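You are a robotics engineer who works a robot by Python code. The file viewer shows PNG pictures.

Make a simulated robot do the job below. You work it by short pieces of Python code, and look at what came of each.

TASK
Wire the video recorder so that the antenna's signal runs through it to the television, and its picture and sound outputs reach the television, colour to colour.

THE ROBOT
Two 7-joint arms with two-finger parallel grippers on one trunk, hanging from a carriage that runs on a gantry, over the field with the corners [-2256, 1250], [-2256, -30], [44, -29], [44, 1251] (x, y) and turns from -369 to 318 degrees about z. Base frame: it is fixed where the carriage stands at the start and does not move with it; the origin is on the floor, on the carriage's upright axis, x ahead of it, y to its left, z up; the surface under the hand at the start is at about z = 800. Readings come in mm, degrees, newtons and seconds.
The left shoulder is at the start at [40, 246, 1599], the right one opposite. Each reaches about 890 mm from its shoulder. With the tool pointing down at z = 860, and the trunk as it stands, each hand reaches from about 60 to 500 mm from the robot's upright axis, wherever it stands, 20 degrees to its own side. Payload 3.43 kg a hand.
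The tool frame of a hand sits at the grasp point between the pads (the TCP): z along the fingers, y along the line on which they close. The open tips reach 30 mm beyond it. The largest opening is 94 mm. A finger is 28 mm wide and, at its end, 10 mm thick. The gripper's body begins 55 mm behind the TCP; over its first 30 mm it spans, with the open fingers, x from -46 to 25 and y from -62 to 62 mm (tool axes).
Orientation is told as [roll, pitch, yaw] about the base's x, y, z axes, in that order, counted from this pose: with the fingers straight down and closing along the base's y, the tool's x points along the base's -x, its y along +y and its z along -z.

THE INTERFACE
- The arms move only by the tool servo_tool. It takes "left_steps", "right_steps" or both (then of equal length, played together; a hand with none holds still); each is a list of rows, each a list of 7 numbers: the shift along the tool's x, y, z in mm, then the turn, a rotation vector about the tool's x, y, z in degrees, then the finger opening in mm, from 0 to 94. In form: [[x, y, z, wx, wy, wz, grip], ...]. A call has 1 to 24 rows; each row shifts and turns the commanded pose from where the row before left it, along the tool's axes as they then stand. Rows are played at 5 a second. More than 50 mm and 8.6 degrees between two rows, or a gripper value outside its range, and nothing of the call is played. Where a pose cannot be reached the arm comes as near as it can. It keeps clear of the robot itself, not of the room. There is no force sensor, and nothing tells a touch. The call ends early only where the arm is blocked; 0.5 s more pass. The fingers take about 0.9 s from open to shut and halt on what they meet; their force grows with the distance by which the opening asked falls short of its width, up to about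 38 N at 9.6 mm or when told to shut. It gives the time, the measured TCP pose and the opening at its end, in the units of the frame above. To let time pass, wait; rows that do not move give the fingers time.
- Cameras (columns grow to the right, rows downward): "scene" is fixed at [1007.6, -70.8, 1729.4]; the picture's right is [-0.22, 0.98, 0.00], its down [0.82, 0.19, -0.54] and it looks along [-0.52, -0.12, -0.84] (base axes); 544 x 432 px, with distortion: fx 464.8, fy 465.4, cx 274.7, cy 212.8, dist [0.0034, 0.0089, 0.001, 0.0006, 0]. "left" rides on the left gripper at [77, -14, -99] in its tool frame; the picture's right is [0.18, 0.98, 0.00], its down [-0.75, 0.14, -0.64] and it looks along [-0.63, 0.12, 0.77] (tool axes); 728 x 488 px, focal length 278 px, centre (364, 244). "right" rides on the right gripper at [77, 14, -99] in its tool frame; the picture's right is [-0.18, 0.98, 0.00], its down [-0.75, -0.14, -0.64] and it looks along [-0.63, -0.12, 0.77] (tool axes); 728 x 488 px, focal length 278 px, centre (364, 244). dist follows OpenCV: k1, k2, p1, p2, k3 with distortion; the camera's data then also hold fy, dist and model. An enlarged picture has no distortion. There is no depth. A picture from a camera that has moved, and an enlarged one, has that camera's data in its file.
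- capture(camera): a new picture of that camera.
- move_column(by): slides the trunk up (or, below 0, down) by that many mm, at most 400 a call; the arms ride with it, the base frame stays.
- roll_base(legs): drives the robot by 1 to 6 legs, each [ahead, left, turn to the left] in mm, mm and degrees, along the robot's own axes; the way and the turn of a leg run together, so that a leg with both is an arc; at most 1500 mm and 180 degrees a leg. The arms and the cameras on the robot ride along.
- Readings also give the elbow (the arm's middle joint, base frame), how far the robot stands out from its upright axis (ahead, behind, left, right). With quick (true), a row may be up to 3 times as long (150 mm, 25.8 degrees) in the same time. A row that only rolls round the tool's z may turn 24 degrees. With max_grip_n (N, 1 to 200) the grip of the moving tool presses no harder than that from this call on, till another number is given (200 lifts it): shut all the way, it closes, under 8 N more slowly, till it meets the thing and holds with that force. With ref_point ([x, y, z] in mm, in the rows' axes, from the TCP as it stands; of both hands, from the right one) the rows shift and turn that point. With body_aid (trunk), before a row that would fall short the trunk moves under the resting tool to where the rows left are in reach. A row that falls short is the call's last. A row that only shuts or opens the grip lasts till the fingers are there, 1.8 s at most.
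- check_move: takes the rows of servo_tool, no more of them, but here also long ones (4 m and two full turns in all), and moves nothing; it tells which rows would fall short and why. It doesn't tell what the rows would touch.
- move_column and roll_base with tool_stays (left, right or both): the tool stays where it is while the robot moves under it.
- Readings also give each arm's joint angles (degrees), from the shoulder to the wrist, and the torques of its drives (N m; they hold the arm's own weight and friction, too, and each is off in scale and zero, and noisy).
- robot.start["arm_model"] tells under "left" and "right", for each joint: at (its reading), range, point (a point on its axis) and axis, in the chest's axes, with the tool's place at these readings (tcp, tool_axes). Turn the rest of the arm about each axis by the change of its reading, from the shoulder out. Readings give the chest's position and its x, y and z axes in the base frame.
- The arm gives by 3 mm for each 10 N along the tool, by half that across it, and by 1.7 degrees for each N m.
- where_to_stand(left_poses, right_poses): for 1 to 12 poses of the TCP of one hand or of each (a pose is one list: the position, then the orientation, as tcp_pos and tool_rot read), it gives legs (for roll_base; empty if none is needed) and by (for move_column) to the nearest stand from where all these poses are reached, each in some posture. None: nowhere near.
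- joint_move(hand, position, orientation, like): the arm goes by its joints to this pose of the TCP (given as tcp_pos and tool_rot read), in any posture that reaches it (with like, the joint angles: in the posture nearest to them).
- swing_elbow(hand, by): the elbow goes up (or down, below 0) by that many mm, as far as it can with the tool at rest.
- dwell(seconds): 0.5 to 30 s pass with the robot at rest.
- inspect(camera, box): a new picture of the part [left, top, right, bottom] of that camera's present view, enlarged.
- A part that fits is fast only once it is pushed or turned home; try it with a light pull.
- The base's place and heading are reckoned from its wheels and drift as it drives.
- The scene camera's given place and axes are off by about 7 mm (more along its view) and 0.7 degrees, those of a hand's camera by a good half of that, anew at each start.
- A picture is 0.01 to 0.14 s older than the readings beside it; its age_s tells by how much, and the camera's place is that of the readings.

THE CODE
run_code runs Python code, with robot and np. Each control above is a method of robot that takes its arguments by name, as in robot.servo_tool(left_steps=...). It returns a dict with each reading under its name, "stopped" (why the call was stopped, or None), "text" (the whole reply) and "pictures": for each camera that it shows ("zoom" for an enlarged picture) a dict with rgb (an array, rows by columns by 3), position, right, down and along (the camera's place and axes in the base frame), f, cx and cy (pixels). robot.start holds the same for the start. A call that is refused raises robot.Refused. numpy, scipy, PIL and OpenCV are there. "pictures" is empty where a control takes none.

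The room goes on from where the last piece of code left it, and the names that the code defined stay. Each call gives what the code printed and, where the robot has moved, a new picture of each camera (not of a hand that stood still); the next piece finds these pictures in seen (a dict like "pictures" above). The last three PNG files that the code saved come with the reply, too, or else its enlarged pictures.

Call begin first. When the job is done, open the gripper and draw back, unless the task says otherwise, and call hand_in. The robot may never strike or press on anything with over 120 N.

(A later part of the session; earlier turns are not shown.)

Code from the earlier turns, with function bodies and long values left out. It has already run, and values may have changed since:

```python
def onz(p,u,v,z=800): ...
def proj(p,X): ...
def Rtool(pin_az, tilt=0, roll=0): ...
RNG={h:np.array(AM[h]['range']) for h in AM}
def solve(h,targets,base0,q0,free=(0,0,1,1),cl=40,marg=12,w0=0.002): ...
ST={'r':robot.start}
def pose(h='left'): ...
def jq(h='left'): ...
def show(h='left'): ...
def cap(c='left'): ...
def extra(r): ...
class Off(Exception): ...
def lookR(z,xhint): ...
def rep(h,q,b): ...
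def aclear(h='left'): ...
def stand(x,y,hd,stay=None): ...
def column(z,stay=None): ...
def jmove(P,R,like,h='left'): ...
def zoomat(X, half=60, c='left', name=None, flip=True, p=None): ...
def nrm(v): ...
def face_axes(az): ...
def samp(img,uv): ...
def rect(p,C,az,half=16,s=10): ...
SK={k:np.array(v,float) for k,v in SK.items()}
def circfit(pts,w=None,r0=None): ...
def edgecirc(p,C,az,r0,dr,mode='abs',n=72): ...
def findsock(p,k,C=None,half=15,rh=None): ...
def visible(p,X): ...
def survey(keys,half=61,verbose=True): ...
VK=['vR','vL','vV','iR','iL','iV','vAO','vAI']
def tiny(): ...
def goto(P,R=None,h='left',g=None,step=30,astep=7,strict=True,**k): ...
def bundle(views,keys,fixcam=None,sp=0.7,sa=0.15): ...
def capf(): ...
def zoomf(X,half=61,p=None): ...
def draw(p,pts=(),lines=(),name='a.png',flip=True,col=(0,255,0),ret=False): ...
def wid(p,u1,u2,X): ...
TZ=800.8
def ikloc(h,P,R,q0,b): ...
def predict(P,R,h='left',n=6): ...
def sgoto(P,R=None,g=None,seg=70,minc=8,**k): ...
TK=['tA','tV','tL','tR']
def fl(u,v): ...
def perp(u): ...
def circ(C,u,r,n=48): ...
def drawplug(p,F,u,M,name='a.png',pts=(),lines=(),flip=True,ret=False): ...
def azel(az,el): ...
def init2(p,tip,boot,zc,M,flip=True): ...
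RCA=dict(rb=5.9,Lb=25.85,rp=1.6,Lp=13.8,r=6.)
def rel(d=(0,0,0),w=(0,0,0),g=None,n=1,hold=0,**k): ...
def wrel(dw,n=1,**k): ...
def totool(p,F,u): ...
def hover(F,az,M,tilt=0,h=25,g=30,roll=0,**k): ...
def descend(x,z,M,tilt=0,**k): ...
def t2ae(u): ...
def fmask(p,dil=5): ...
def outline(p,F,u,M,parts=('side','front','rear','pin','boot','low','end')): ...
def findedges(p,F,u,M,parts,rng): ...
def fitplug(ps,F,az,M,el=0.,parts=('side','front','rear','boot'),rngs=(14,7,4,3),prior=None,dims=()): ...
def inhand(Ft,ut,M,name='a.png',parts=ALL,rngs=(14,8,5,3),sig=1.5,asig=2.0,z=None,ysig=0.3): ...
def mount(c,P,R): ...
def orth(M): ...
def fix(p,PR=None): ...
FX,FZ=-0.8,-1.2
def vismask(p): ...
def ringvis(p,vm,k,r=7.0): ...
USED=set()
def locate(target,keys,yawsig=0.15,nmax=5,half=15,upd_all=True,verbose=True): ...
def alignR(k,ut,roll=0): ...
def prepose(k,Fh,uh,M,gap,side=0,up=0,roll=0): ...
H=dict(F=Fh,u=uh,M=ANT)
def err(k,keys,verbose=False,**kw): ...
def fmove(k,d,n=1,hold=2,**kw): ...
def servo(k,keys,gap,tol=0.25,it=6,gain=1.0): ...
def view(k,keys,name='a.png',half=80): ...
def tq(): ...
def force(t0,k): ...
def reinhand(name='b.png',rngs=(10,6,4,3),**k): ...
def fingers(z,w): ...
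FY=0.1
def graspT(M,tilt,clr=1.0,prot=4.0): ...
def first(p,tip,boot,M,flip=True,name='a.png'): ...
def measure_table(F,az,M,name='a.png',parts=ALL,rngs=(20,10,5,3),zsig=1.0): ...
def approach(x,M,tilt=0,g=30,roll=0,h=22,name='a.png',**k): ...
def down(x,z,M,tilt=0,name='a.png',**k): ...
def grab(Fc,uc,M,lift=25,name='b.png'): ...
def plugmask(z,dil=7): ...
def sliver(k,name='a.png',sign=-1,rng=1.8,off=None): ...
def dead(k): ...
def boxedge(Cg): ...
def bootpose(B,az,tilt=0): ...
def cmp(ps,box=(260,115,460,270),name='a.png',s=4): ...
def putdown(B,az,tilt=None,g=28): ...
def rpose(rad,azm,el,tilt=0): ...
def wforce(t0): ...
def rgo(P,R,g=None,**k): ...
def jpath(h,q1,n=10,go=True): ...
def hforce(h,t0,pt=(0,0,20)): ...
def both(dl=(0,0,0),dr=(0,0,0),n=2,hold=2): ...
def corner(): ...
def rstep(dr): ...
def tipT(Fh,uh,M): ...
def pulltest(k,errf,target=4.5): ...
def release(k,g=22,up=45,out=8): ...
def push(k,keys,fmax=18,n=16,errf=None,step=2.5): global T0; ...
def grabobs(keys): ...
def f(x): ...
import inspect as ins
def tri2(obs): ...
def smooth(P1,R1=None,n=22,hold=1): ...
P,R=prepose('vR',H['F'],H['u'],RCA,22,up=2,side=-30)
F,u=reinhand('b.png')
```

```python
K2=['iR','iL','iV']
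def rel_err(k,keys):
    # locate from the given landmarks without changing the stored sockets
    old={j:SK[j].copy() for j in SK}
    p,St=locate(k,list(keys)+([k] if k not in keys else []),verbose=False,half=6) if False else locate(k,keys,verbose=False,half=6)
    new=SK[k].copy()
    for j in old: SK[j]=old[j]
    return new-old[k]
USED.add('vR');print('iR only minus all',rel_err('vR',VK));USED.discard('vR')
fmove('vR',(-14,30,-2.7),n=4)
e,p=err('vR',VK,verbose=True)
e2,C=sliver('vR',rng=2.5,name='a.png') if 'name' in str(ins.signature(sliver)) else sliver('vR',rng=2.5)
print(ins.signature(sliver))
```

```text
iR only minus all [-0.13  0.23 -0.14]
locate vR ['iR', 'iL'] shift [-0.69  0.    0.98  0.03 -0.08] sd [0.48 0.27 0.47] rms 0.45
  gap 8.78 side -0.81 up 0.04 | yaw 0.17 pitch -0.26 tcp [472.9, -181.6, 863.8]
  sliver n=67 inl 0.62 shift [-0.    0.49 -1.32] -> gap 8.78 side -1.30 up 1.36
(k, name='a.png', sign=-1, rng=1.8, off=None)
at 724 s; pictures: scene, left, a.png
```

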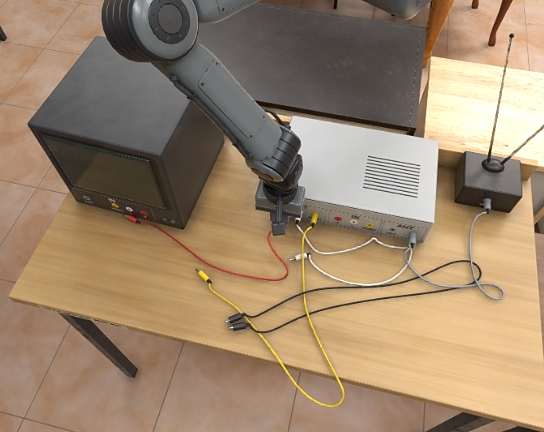

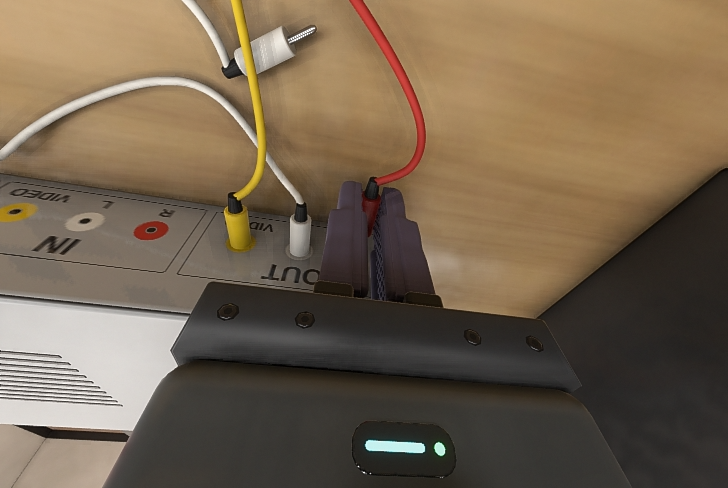

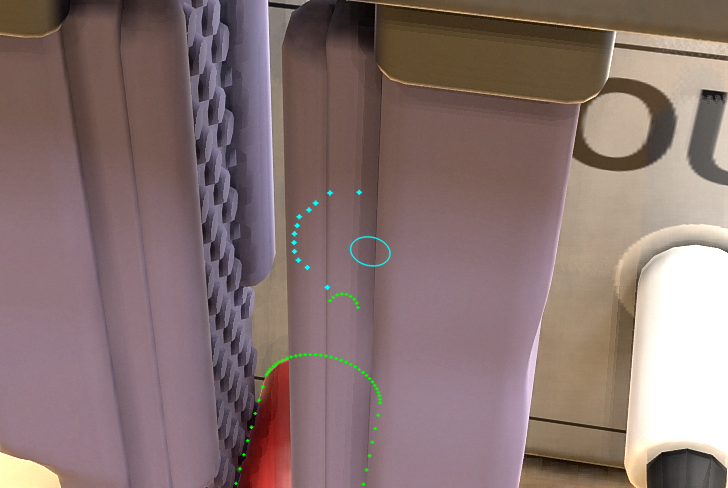

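```python
e,p=servo('vR',VK,3.0,tol=0.4,gain=0.75)
ok=push('vR',VK);print(ok)
view('vR',VK)
```

```text
gap 8.78 side -0.80 up 0.06 | yaw 0.17 pitch -0.26 tcp [472.9, -181.6, 863.8]
  gap 3.26 side 0.07 up -1.18 | yaw 0.21 pitch -0.25 tcp [468.5, -181.4, 861.6]
  gap 3.22 side 0.15 up -0.15 | yaw 0.14 pitch -0.25 tcp [467.8, -180.7, 862.9]
  gap 3.23 side 0.14 up -0.12 | yaw 0.14 pitch -0.25 tcp [467.8, -180.7, 862.9]
  gap 1.49 side -1.35 up -0.14 | yaw 0.13 pitch -0.23 tcp [466.6, -181.8, 863.3]
     force [ 0.5 -0.7  0.1]
  gap -1.86 side 0.00 up -0.20 | yaw 0.16 pitch -0.23 tcp [461.8, -182.1, 862.9]
     force [-0.9 -0.5  0.6]
  gap -3.43 side -0.08 up 0.09 | yaw 0.22 pitch -0.47 tcp [460.9, -180.5, 864.2]
     force [-2.1 -0.8 -1.7]
  gap -4.57 side -0.10 up 0.11 | yaw 0.16 pitch -0.72 tcp [459.7, -182.0, 864.0]
     force [-3.9 -0.4  3.2]
  gap -7.31 side -0.18 up 0.25 | yaw 0.23 pitch -0.60 tcp [456.3, -181.4, 862.6]
     force [-3.7 -1.8  1.6]
  gap -8.29 side -0.04 up -0.12 | yaw 0.30 pitch -0.92 tcp [455.3, -182.5, 863.4]
     force [-6.1 -1.7  4.3]
  gap -8.98 side -0.13 up 0.11 | yaw 0.20 pitch -1.15 tcp [454.4, -180.7, 863.9]
     force [-8.7 -0.9  3.7]
  gap -9.79 side -0.08 up 0.01 | yaw 0.30 pitch -1.39 tcp [454.5, -182.3, 863.1]
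     force [-10.8  -1.    7.8]
  gap -13.47 side -0.08 up 0.00 | yaw 0.28 pitch -1.12 tcp [449.9, -182.3, 863.3]
     force [-8.9 -0.2  6.1]
  gap -14.32 side -0.07 up 0.11 | yaw 0.31 pitch -1.12 tcp [450.0, -180.5, 863.7]
     force [-10.4  -0.2   7.6]
True
at 733 s; pictures: scene, left, a.png
```

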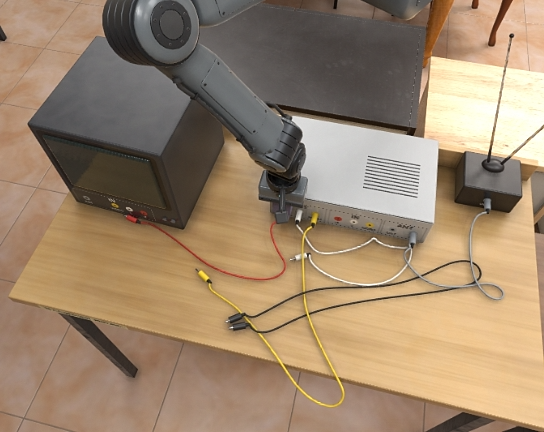

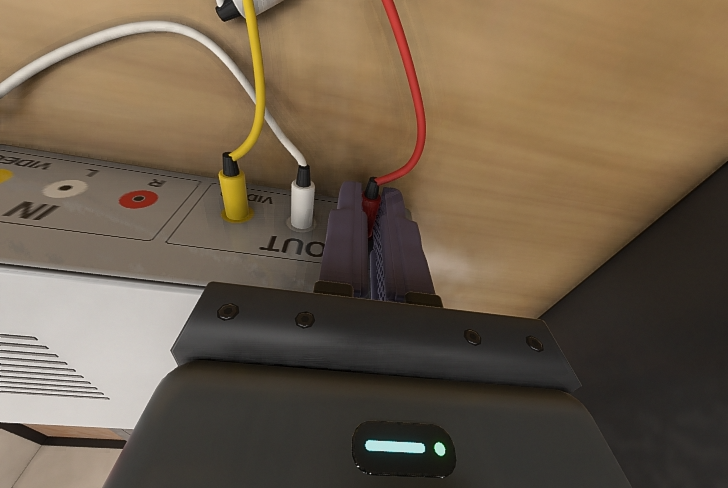

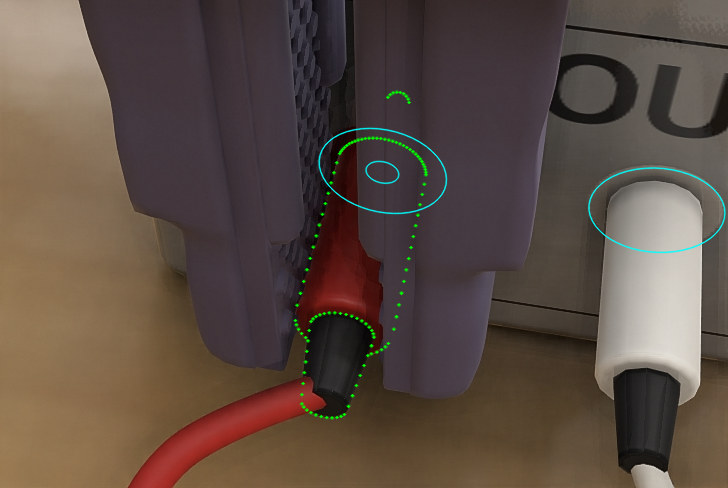

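```python
e=pulltest('vR',lambda:err('vR',VK)[0])
if e[0]<-12.5:
    release('vR')
    fmove('vR',(10,-30,0),n=2,hold=2)
    z=zoomf(SK['vL']+[15,0,0],110);draw(z)
print(USED)
```

```text
gap -14.28 side -0.09 up 0.08 | yaw 0.18 pitch -0.46 tcp [450.3, -180.4, 863.4]
     pull [-3.9  0.2  6.8]
  gap -14.33 side -0.04 up 0.18 | yaw 0.14 pitch 0.25 tcp [450.6, -181.1, 862.7]
     pull [3.6 1.1 2. ]
  gap -14.18 side -0.07 up 0.08 | yaw 0.05 pitch 0.51 tcp [450.7, -181.0, 862.6]
     pull [6.3 1.6 2.2]
{'vAI', 'vL', 'ant', 'vV', 'vR'}
at 740 s; pictures: scene, left, a.png
```

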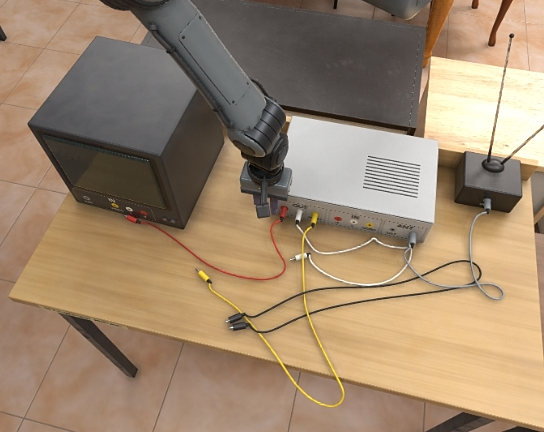

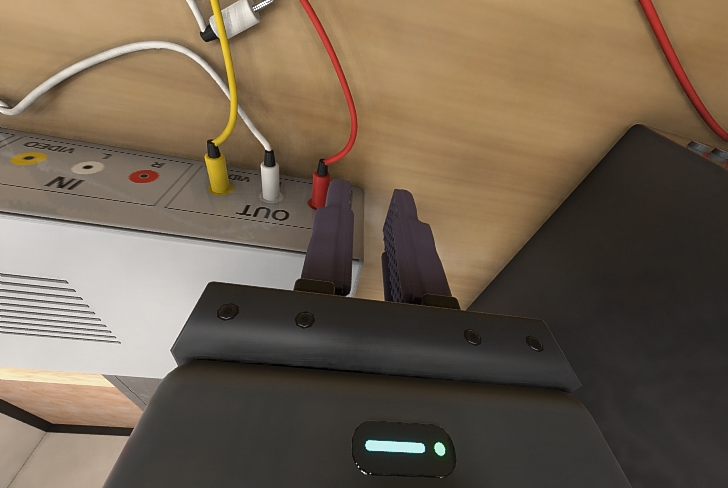

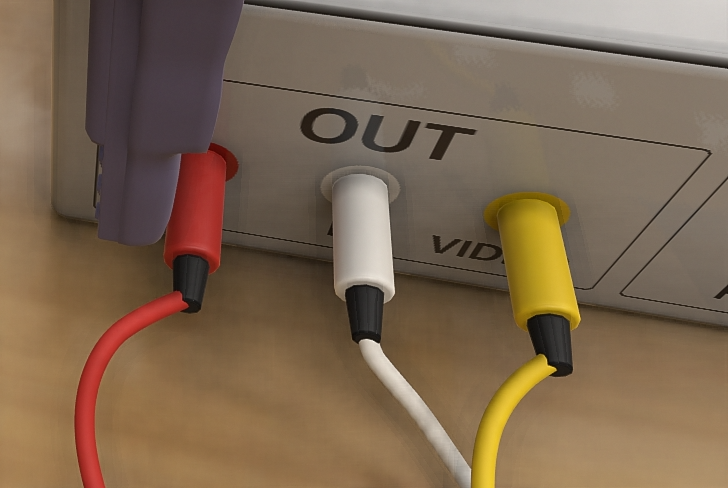

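```python
P,R=pose()
sgoto(P+[60,0,40],R,g=28)
column(1280,'left')
sgoto((640,-430,930),Rtool(-150,10));rel(hold=2)
show('left');print(aclear('left'))
s=cap('scene');print(onz(s,127,217,TZ+6),onz(s,139,222,TZ+6))
locate('tR',TK)
zz=zoomf((545,-490,807),110);draw(zz)
```

```text
t 746.7 left [642.2, -429.4, 931.2] [-0.2, -9.9, -150.3] open 28.2 q [-21.2, 121.7, -84.4, 94.3, 28.6, 28.7, 72.6] elb [489.4, -361.8, 1418.5] base [  39.4  -25.4 -116.9 1276.9]
{'tv': (101, 59)}
[ 523.96 -535.02  806.8 ] [ 530.6  -502.53  806.8 ]
locate tR ['tL', 'tV'] shift [ 0.32 -1.13 -0.95 -0.01 -0.  ] sd [0.58 0.49 0.53] rms 0.09
at 747 s; pictures: scene, right, left, a.png
```

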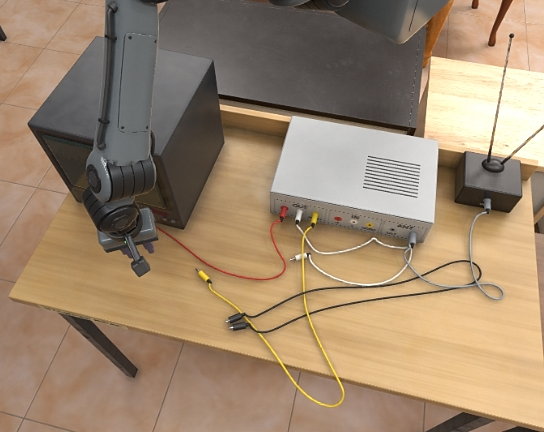

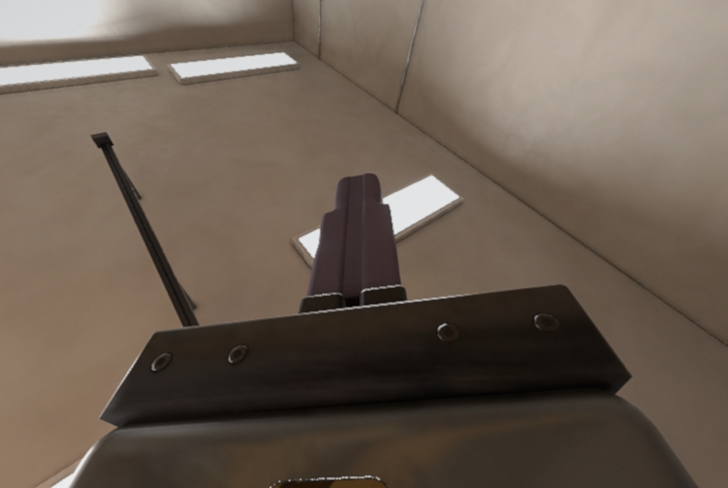

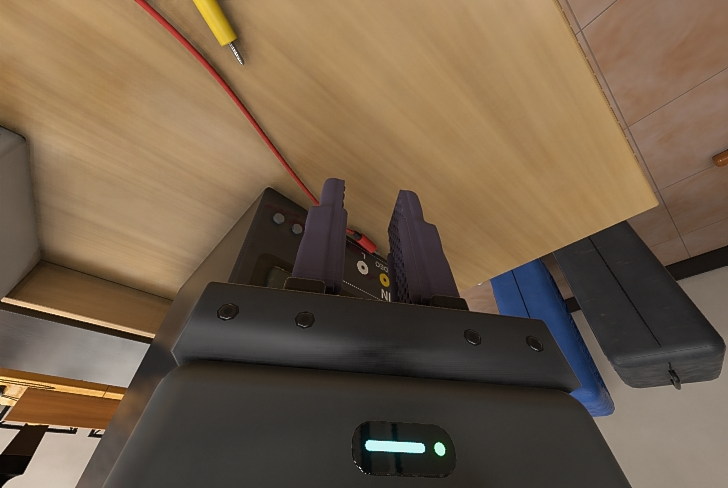

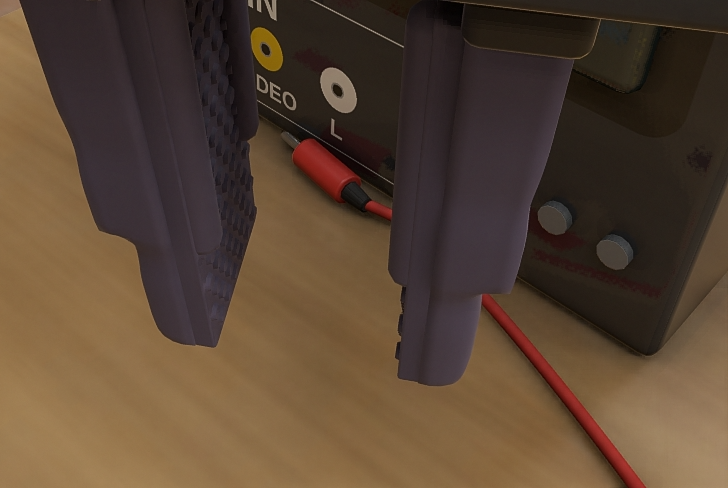

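```python
p=capf()
for uv in [(170,30),(205,63),(240,104),(280,158),(316,202)]: print(onz(p,*uv,TZ+2))
print('yellow tip',onz(p,243,64,TZ+6))
sgoto((582,-335,TZ+30+40),Rtool(-110,0),g=20);rel(hold=2)
show('left');print(aclear('left'))
zz=zoomf((582,-335,803),110);draw(zz)
```

```text
[ 597.42 -295.31  802.8 ]
[ 592.81 -318.38  802.8 ]
[ 581.64 -347.55  802.8 ]
[ 559.06 -392.94  802.8 ]
[ 536.65 -445.35  802.8 ]
yellow tip [ 611.65 -339.27  806.8 ]
t 749.8 left [582.1, -336.8, 870.7] [0.2, -0.1, -110.2] open 20.4 q [-21.1, 120.0, -82.6, 113.7, 14.9, 4.8, 101.9] elb [491.9, -363.8, 1407.9] base [  40.5  -26.5 -116.9 1277.4]
{'tv': (29, 35)}
at 750 s; pictures: scene, left, a.png
```

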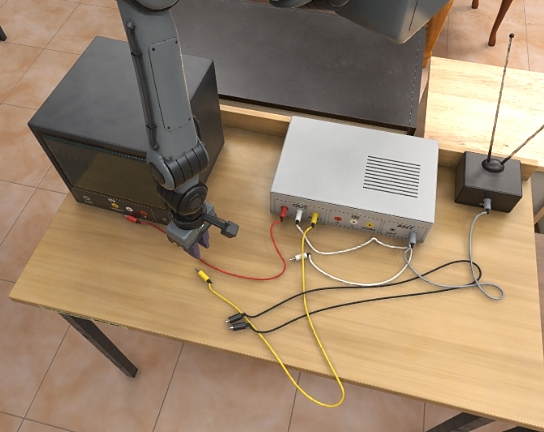

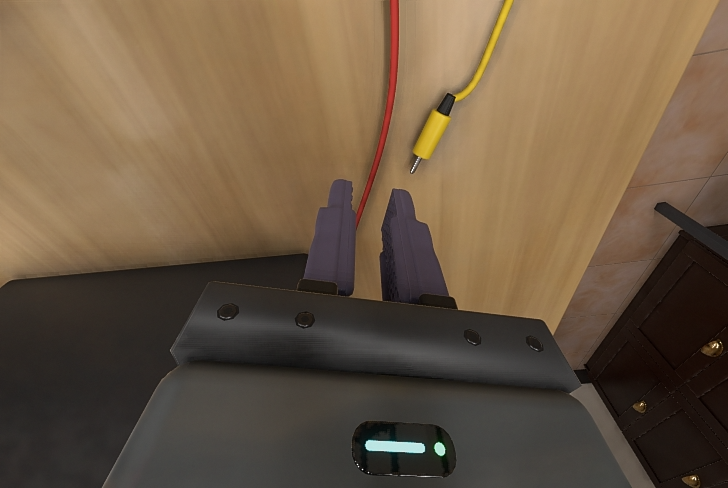

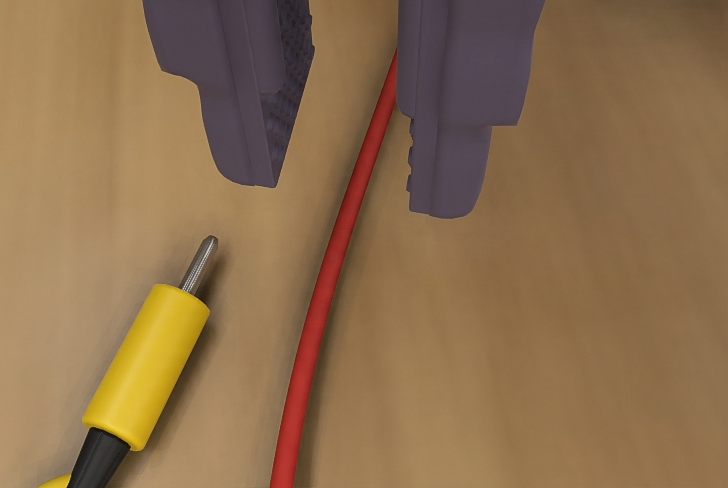

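```python
p=capf()
pts=np.array([onz(p,*uv,TZ+2) for uv in [(391,100),(383,145),(372,180),(360,213)]]);print(pts)
G=pts[1]+(pts[2]-pts[1])*((-332-pts[1][1])/(pts[2][1]-pts[1][1]));d=pts[2]-pts[1];az=np.degrees(np.arctan2(d[1],d[0]));print(G,az,FX,FY,FZ)
for tilt in (0,4,8):
    R=Rtool(az,tilt);low=np.array([14+FX,FY,30+FZ]);P=np.array([G[0],G[1],TZ+0.3])-R@low+R@np.array([8,0,0])*[1,1,0]
    print(tilt,P,predict(P,R))
```

```text
[[ 602.93 -294.6   802.8 ]
 [ 595.35 -319.27  802.8 ]
 [ 585.05 -341.82  802.8 ]
 [ 572.31 -366.88  802.8 ]]
[ 589.53 -332.    802.8 ] -114.55280183328877 -0.8 0.1 -1.2
0 [ 587.28 -336.69  829.9 ] ((27, 'tv'), array([-22.41, 113.09, -79.21, 108.21,  12.47,   3.5 ,  97.44]), np.float64(0.0633281998281176))
4 [ 588.12 -334.85  830.75] ((30, 'tv'), array([-21.09, 112.26, -83.55, 108.  ,  19.11,   2.95,  96.01]), np.float64(0.08898706360921085))
8 [ 588.97 -333.    831.46] ((32, 'tv'), array([-19.87, 111.09, -87.75, 107.42,  25.79,   2.61,  94.64]), np.float64(0.00023604063137100032))
at 750 s; pictures: none, as the robot has not moved
```

```python
R=Rtool(az,3);P=np.array([G[0],G[1],TZ+0.5])-R@low+R@np.array([8,0,0])*[1,1,0]
sgoto(P+[0,0,12],R,g=15,step=10);rel(hold=1)
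sgoto(P,R,step=5);rel(hold=2);show('left')
z1=zoomf(G,70);draw(z1,name='a.png')
rel(g=0,hold=4);print(ST['r']['left_opening'])
wrel((0,0,22),n=3,hold=2);show('left')
z1=zoomf(G+[0,0,20],110);draw(z1,name='b.png')
```

```text
t 753.2 left [589.7, -334.4, 830.2] [-0.1, -2.8, -114.6] open 15.3 q [-20.8, 112.3, -83.1, 107.6, 17.3, 3.5, 96.2] elb [513.7, -357.0, 1371.3] base [  40.5  -26.5 -116.9 1277.4]
2.7
t 755.8 left [589.8, -335.2, 851.1] [0.0, -2.8, -114.6] open 2.7 q [-20.5, 115.6, -84.4, 109.8, 18.4, 4.5, 96.4] elb [502.6, -357.3, 1384.7] base [  40.5  -26.5 -116.9 1277.4]
at 756 s; pictures: scene, left, a.png, b.png
```

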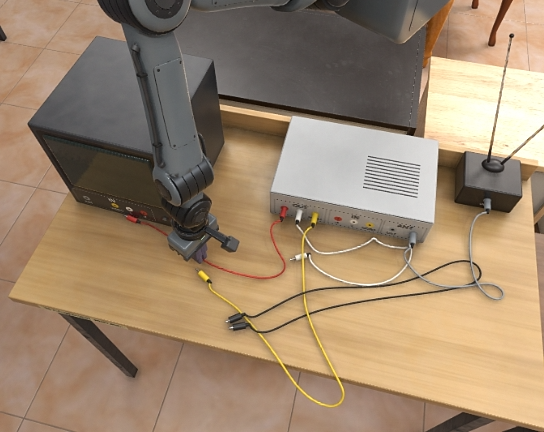

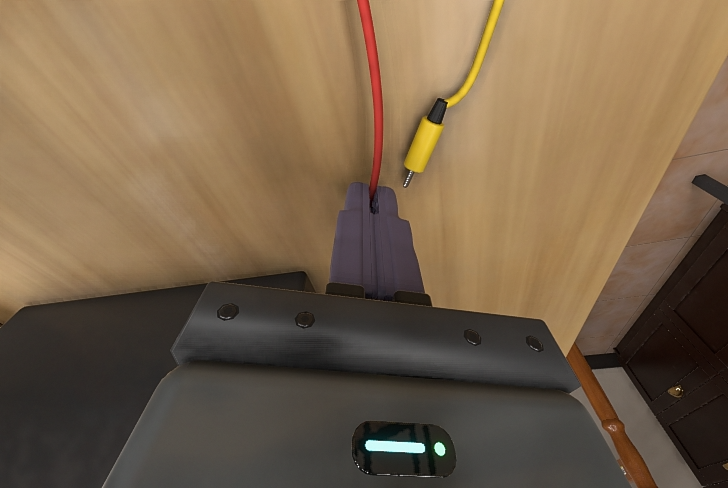

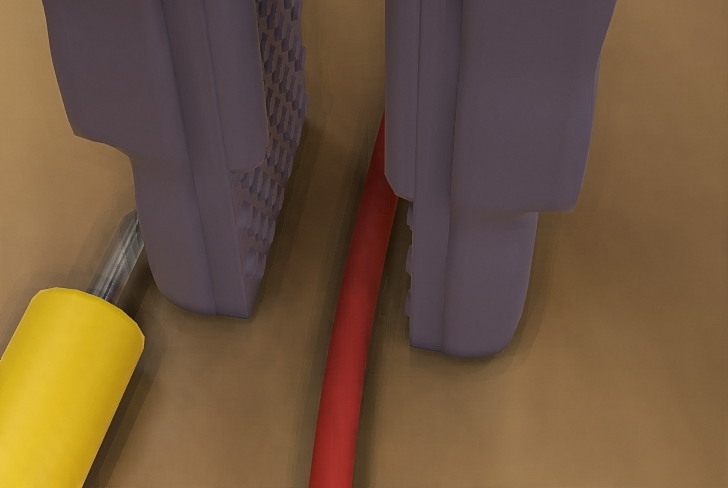

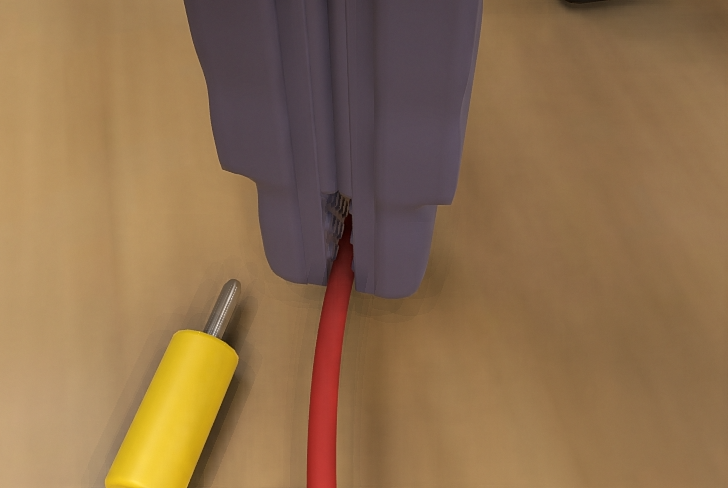

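```python
print(RNG['left'])
P,R=pose()
smooth((625,-335,900),Rtool(-110,3),n=8,hold=0)
smooth((680,-345,925),Rtool(-90,3),n=10)
show('left');print(aclear('left'))
z=zoomat((150,250),100,c='scene',name='z1.png')
```

```text
[[ -66.  170.]
 [ -23.  147.]
 [-147.  147.]
 [   2.  144.]
 [ -84.   84.]
 [-115.  115.]
 [-172.  172.]]
left joints allow a turn about the tool's z of: [280.0, -80.0]
left joints allow a turn about the tool's z of: [310.0, -100.0]
t 760.2 left [681.2, -345.3, 926.0] [0.1, -3.0, -89.9] open 2.7 q [-14.1, 121.0, -96.9, 99.7, 24.2, 19.3, 122.4] elb [500.3, -340.5, 1422.7] base [  40.5  -26.5 -116.9 1278.1]
{}
at 760 s; pictures: scene, left, z1.png
```

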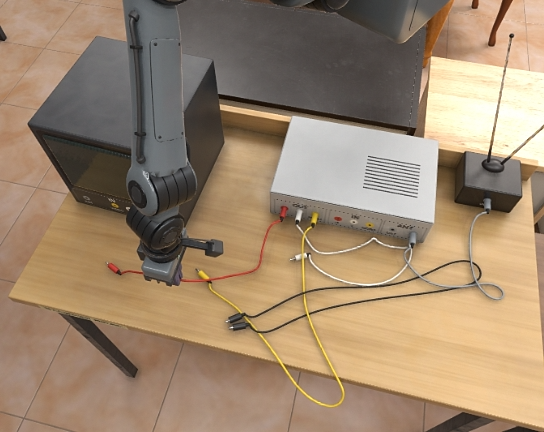

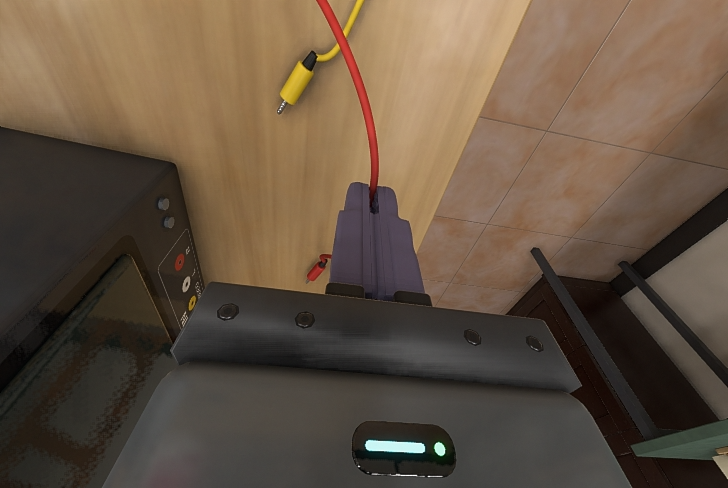

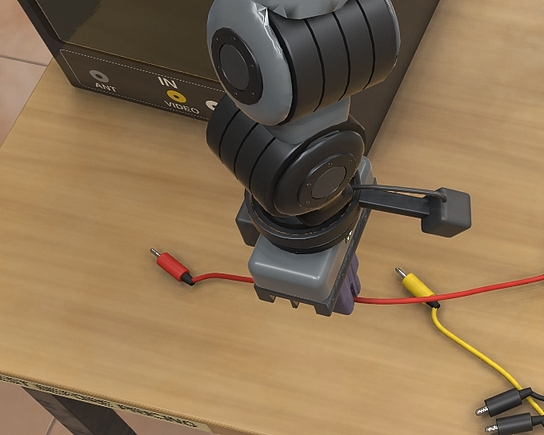

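```python
Pd=np.array([612,-375,848.]);Rd=Rtool(-72,6)
print(predict(Pd,Rd))
smooth(Pd,Rd,n=12);print(aclear('left'))
rel(g=20,hold=3);wrel((15,0,50),n=3)
sgoto((690,-440,905),Rtool(-130,12),g=28);rel(hold=2)
s=cap('scene');show('left')
zz=zoomf((650,-510,807),80);draw(zz)
```

```text
((35, 'tv'), array([-11.32, 114.4 , -85.54, 105.47,  11.38,   4.1 , 138.3 ]), np.float64(0.0005106757405858098))
left joints allow a turn about the tool's z of: [320.0, -40.0]
{'tv': (35, 34)}
t 769.1 left [688.9, -439.1, 904.2] [-0.3, -12.0, -129.8] open 27.9 q [-16.3, 113.1, -88.9, 82.4, 31.3, 29.6, 93.3] elb [517.5, -347.8, 1377.0] base [  39.8  -25.2 -116.9 1277.3]
at 769 s; pictures: scene, left, a.png
```

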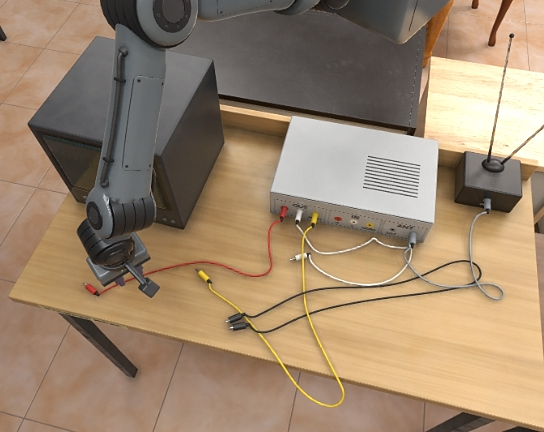

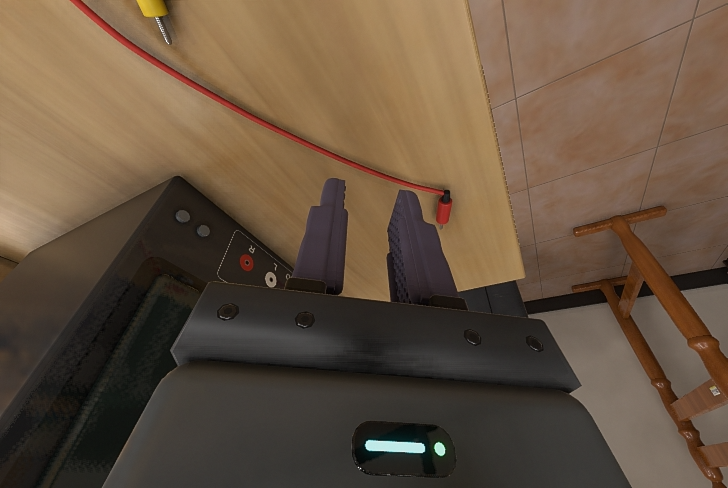

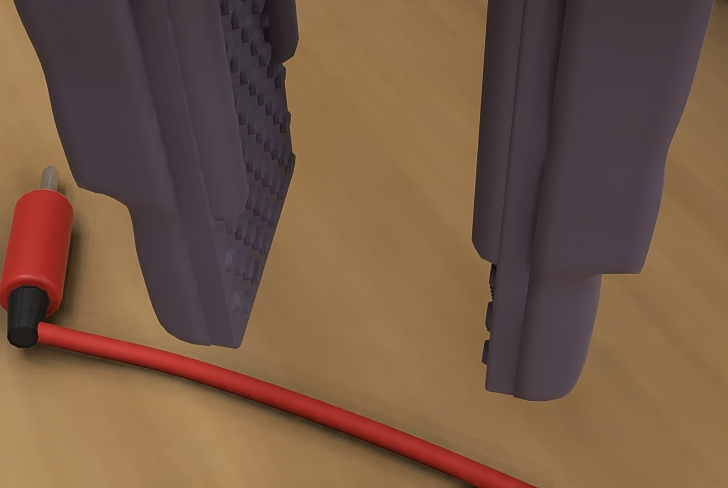

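```python
p=capf();print(onz(p,443,229,TZ+6),onz(p,447,192,TZ+6))
X=onz(p,445,210,TZ+6)
zz=zoomf(X,61)
tip=proj(zz,onz(p,443,229,TZ+6));boot=proj(zz,onz(p,447,193,TZ+6))
x=first(zz,tip,boot,RCA,flip=False)
kw=dict(tilt=26,prot=1.8,clr=0.5)
Ft,ut=graspT(RCA,26,prot=1.8,clr=0.5);R=Rtool(x[3],26);print(predict(x[:3]-R@Ft,R))
```

```text
[ 700.89 -562.18  806.8 ] [ 717.76 -517.87  806.8 ]
first 46.3 [ 704.04 -549.4   806.4  -113.07   -2.34] 0.34
((104, 'tv'), array([ -4.08,  92.32, -92.47,  54.47,  38.19,  29.67, 115.66]), np.float64(0.011660012139894002))
at 769 s; pictures: a.png
```

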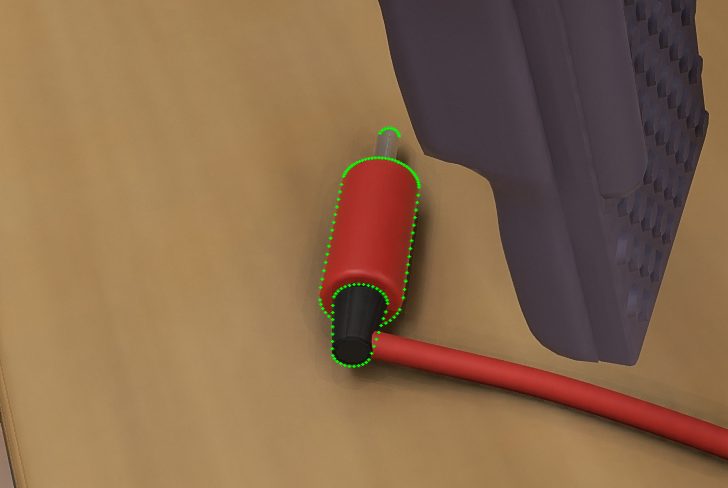

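```python
x,z=approach(x,RCA,g=26,name=None,**kw)
x,z,Fc,uc=down(x,z,RCA,**kw)
show('left')
```

```text
plug [ 705.22 -549.96  807.07 -112.82   -2.71] sd [0.09 0.3  0.2 ] med 0.42
{} [ -2.3  96.2 -94.5  58.8  38.5  29.5 115.2]
 to go [  2.48  -2.09 -20.44] yaw err 0.44
plug [ 706.12 -549.18  806.9  -112.77   -2.88] sd [0.09 0.28 0.16] med 0.37
 to go [-1.14  1.27 -5.45] yaw err 0.53
plug [ 705.1  -549.05  806.4  -112.8    -2.69] sd [0.09 0.29 0.15] med 0.37
 at grasp [-12.56  -0.13  36.29] want [-13.45   0.1   35.68] world [-0.01  0.58 -0.94]
t 773.0 left [716.2, -524.1, 833.0] [0.0, -26.1, -113.2] open 25.8 q [-2.0, 92.3, -94.9, 54.0, 38.7, 30.1, 116.1] elb [545.7, -324.5, 1255.1] base [  39.8  -25.2 -116.9 1277.3]
at 773 s; pictures: scene, left, a.png
```

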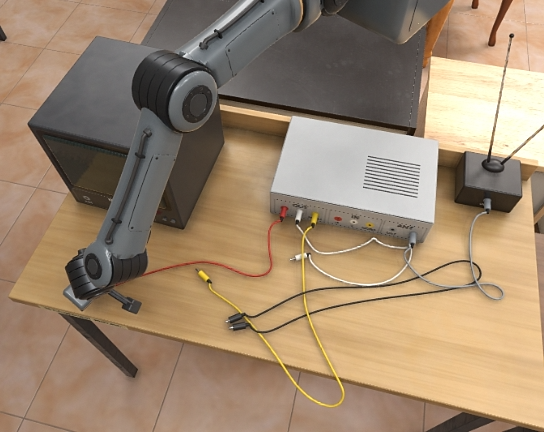

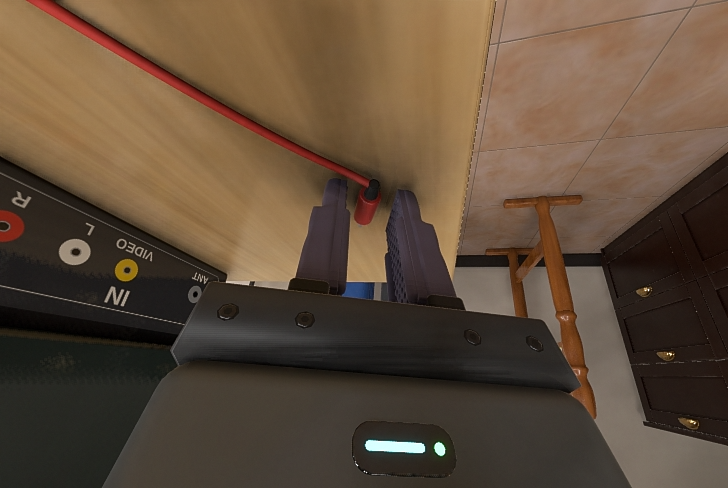

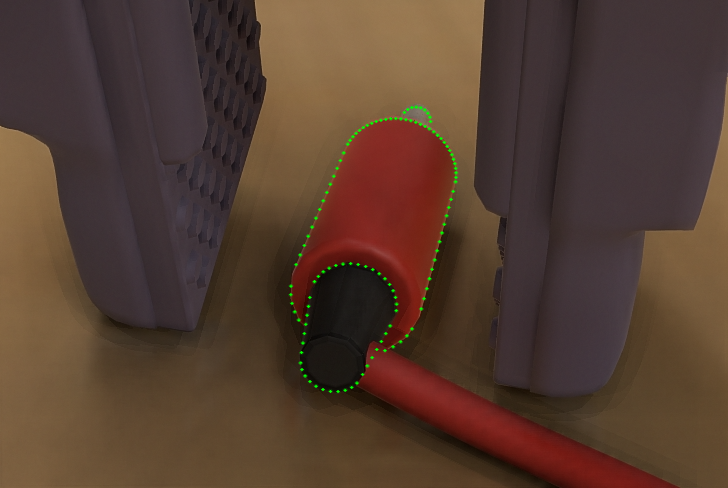

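```python
wrel((0,0.4,-0.8),hold=2)
x,z=measure_table(x[:3],x[3],RCA,None,rngs=(9,5,3),zsig=1.5);Fc,uc=totool(z,x[:3],azel(x[3],x[4]));print(Fc,uc,z['R']@(Fc-Ft))
grab(Fc,uc,RCA)
print(H)
```

```text
plug [ 705.45 -549.13  807.77 -113.12    0.79] sd [0.13 0.39 0.21] med 0.39
[-12.99  -0.96  34.95] [-0.9   0.    0.43] [-0.68  1.09  0.45]
opening 10.6
inhand F [-13.89   0.1   35.67] dF [-0.91 -0.    0.72] tilt 28.19 yaw -0.08 sd [0.12 0.41 0.23 0.09 0.22] med 0.29
{'F': array([-13.89,   0.1 ,  35.67]), 'u': array([-0.88,  0.  ,  0.47]), 'M': {'rb': 5.9, 'Lb': 25.9, 'rp': 1.6, 'Lp': 13.8, 'r': 6.0, 'b0': 3.85, 'b1': 2.62, 'bl': 9.85}}
at 776 s; pictures: scene, left, b.png
```

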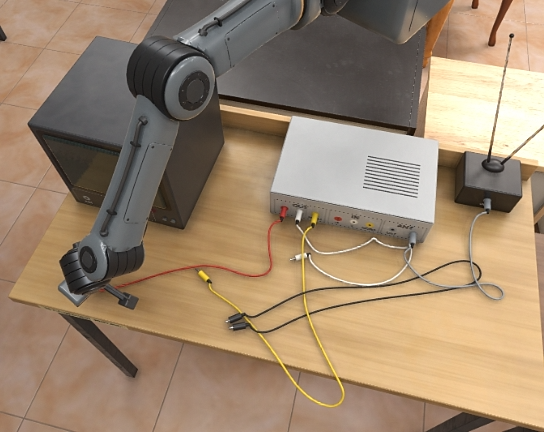

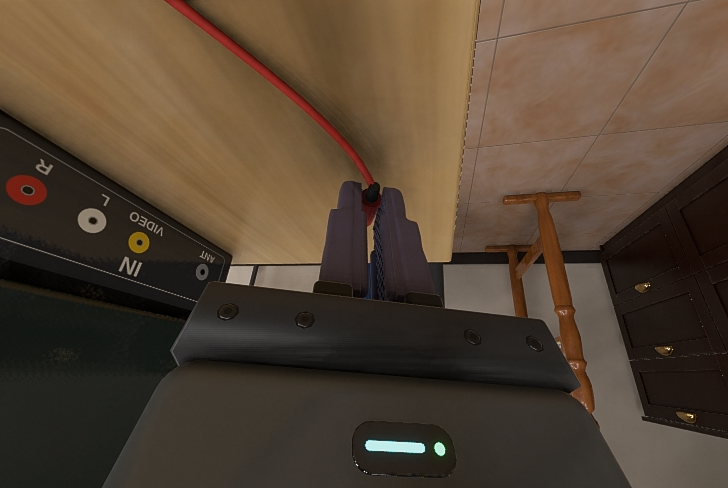

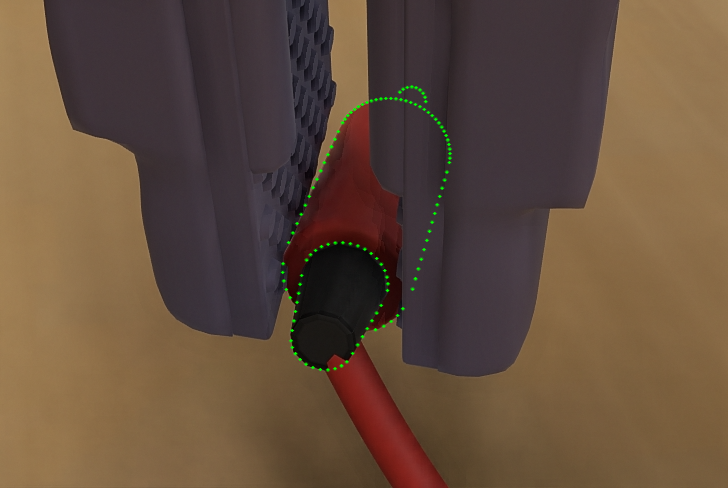

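```python
P,R=prepose('tR',H['F'],H['u'],RCA,50,up=2);print(P,predict(P,R))
Ph,_=prepose('tR',H['F'],H['u'],RCA,-14);print(Ph,predict(Ph,R))
smooth(P+[40,0,15],R,n=18)
show('left');print(aclear('left'))
locate('tR',TK)
P,R=prepose('tR',H['F'],H['u'],RCA,22,up=2)
sgoto(P,R,step=12,astep=5);rel(hold=2)
F,u=reinhand('b.png');H.update(F=F,u=nrm([u[0],0,u[2]]))
e,p=err('tR',TK,verbose=True)
view('tR',TK,half=110);show('left');print(aclear('left'))
```

```text
[ 612.78 -495.85  863.  ] ((95, 'tv'), array([-22.5 , 101.  , -64.61,  65.99,  20.51,  57.46,  44.28]), np.float64(0.0004892601432256667))
[ 548.86 -492.56  861.  ] ((61, 'tv'), array([-24.85, 107.32, -61.06,  81.06,  17.75,  47.35,  43.55]), np.float64(0.018073606360207096))
left joints allow a turn about the tool's z of: [240.0, -180.0]
t 780.3 left [652.7, -496.1, 879.3] [0.1, -28.0, 177.3] open 10.6 q [-19.3, 97.7, -71.0, 55.8, 29.9, 63.9, 51.2] elb [536.6, -341.8, 1286.8] base [  39.8  -25.2 -116.9 1277.3]
{}
locate tR ['tA'] shift [-0.2   0.16  0.24 -0.   -0.  ] sd [1.14 0.63 0.56] rms 0.01
inhand F [-14.17   0.27  35.93] dF [-0.28  0.17  0.27] tilt 27.83 yaw 0.19 sd [0.38 0.05 0.18 0.08 0.2 ] med 0.33
locate tR ['tV', 'tA'] shift [-0.65  0.55  0.48  0.02  0.01] sd [0.54 0.23 0.28] rms 0.05
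  gap 20.37 side 0.49 up 2.39 | yaw 0.17 pitch 0.78 tcp [582.8, -493.6, 863.8]
t 782.7 left [582.8, -493.6, 863.8] [-0.2, -28.6, 177.0] open 10.6 q [-26.0, 104.6, -62.8, 73.3, 22.6, 52.8, 45.9] elb [521.9, -360.4, 1321.3] base [  39.8  -25.2 -116.9 1277.3]
{'tv': (84, 51)}
at 783 s; pictures: scene, left, b.png, a.png
```

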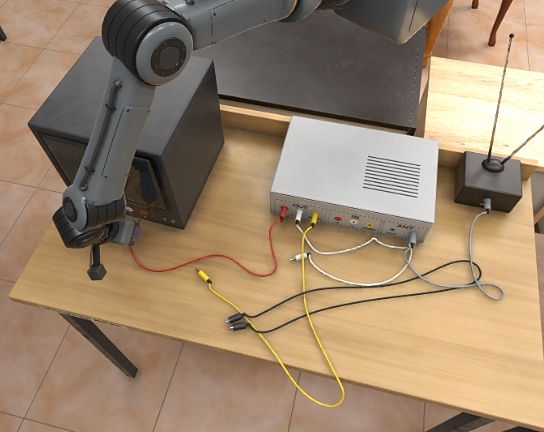

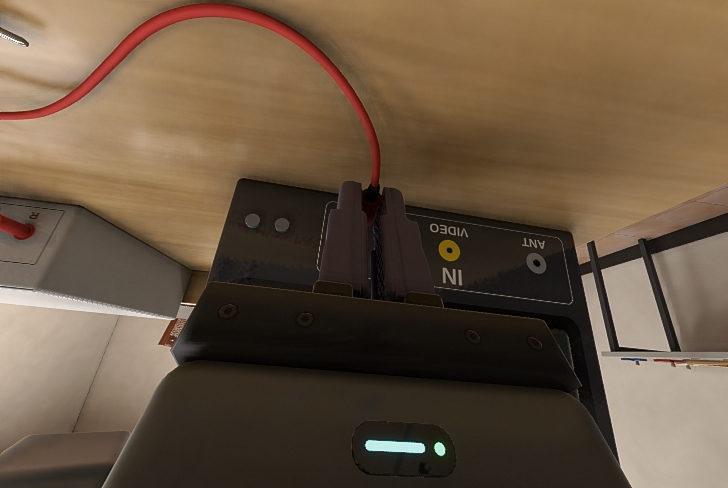

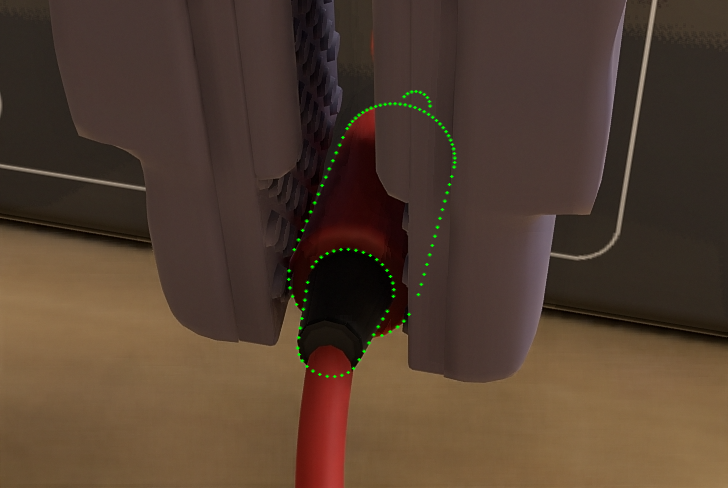

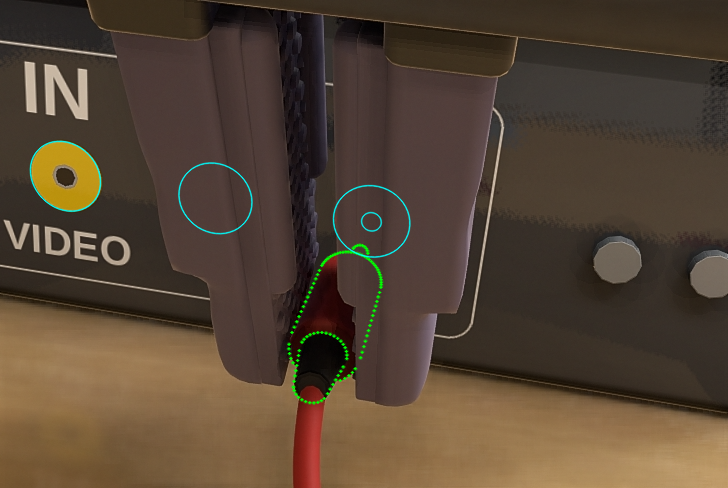

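```python
H.update(F=np.array([-14.0,0.17,35.8]),u=nrm([-np.cos(np.radians(28)),0,np.sin(np.radians(28))]))
P,R=prepose('tR',H['F'],H['u'],RCA,8,up=0.5)
sgoto(P,R,step=8,astep=3);rel(hold=2)
e,p=servo('tR',TK,3.0,tol=0.4,gain=0.75)
print(aclear('left'))
ok=push('tR',TK);print(ok)
view('tR',TK)
```

```text
gap 8.60 side 0.68 up 0.63 | yaw 0.20 pitch -0.01 tcp [571.1, -493.0, 861.8]
  gap 4.90 side -0.45 up -0.47 | yaw 0.24 pitch -0.04 tcp [566.0, -494.1, 860.9]
  gap 3.68 side -0.17 up 0.11 | yaw 0.22 pitch -0.05 tcp [565.2, -493.0, 862.2]
{'tv': (72, 33)}
  gap 3.71 side -0.15 up 0.12 | yaw 0.22 pitch -0.05 tcp [565.2, -493.0, 862.2]
  gap 1.81 side -0.06 up 0.06 | yaw 0.20 pitch -0.04 tcp [563.2, -493.7, 861.7]
     force [ 0.3 -0.6 -1.2]
  gap 0.05 side -0.39 up -0.03 | yaw 0.26 pitch -0.07 tcp [562.0, -492.9, 861.8]
     force [-0.  -0.6  1. ]
  gap -0.57 side 0.07 up -0.08 | yaw 0.26 pitch -0.21 tcp [561.8, -492.6, 861.5]
     force [-3.6 -0.7 -0.5]
  gap -3.76 side 0.46 up 0.10 | yaw 0.25 pitch -0.13 tcp [557.3, -492.6, 863.0]
     force [-2.9 -1.5 -1.4]
  gap -6.38 side 0.56 up 0.22 | yaw 0.23 pitch -0.14 tcp [555.1, -491.7, 861.5]
     force [-3.5  0.9  1. ]
  gap -7.22 side 0.46 up 0.09 | yaw 0.10 pitch -0.38 tcp [556.5, -490.9, 862.4]
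     force [-5.   0.4  0.6]
  gap -7.92 side 0.41 up 0.03 | yaw 0.08 pitch -0.58 tcp [554.8, -492.4, 862.7]
     force [-6.7 -0.5 -0.1]
  gap -8.91 side 0.48 up 0.06 | yaw 0.04 pitch -1.01 tcp [552.8, -489.9, 861.7]
     force [-10.3   0.9   2.5]
  gap -12.84 side 0.56 up 0.19 | yaw 0.06 pitch -0.88 tcp [547.6, -491.4, 862.5]
     force [-9.1  0.7  0.5]
  gap -13.37 side 0.53 up 0.08 | yaw -0.03 pitch -1.32 tcp [548.9, -492.8, 862.4]
     force [-12.8   1.3   4. ]
True
at 794 s; pictures: scene, left, a.png
```

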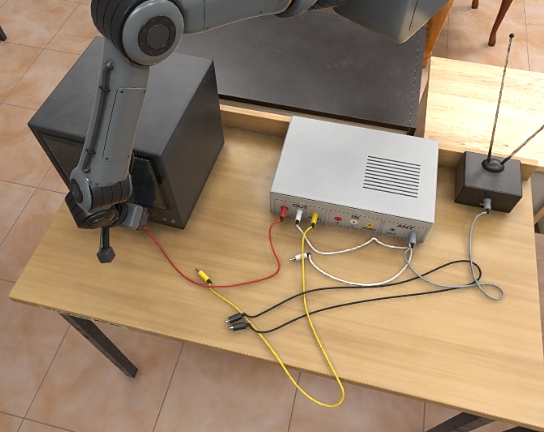

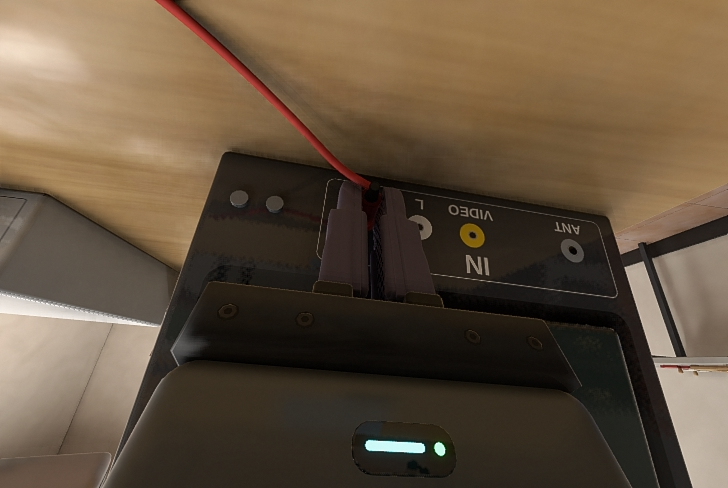

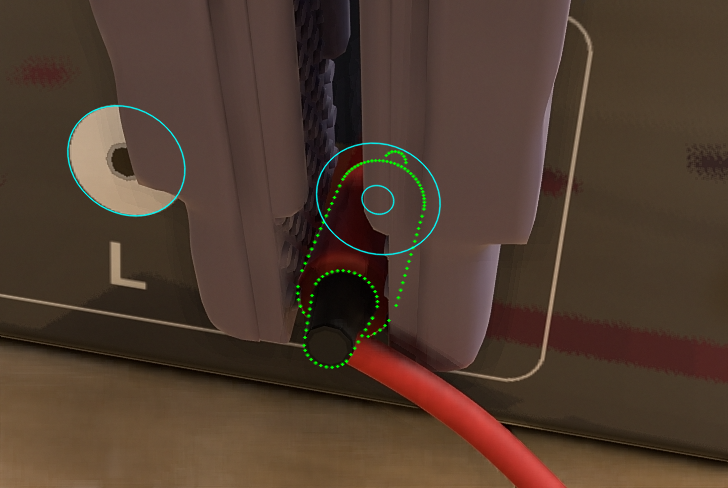

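```python
e=pulltest('tR',lambda:err('tR',TK)[0])
if e[0]<-12.3:
    release('tR',up=25,out=20)
    fmove('tR',(15,-40,0),n=3,hold=2)
    z=zoomf(SK['tR']+[15,0,0],90);draw(z)
print(USED);show('left')
```

```text
gap -13.29 side 0.58 up 0.26 | yaw 0.10 pitch -0.59 tcp [549.2, -492.9, 862.0]
     pull [-4.5  0.3  0.3]
  gap -13.48 side 0.44 up 0.17 | yaw 0.20 pitch 0.59 tcp [549.7, -492.0, 861.5]
     pull [ 5.4 -1.4 -4.1]
{'vAI', 'vL', 'ant', 'vV', 'tR', 'vR'}
t 800.1 left [582.7, -532.5, 883.9] [0.0, -27.8, 176.9] open 21.4 q [-29.3, 105.5, -55.1, 69.6, 19.0, 56.1, 47.4] elb [518.4, -368.0, 1328.9] base [  40.7  -25.9 -116.9 1280. ]
at 800 s; pictures: scene, left, a.png
```

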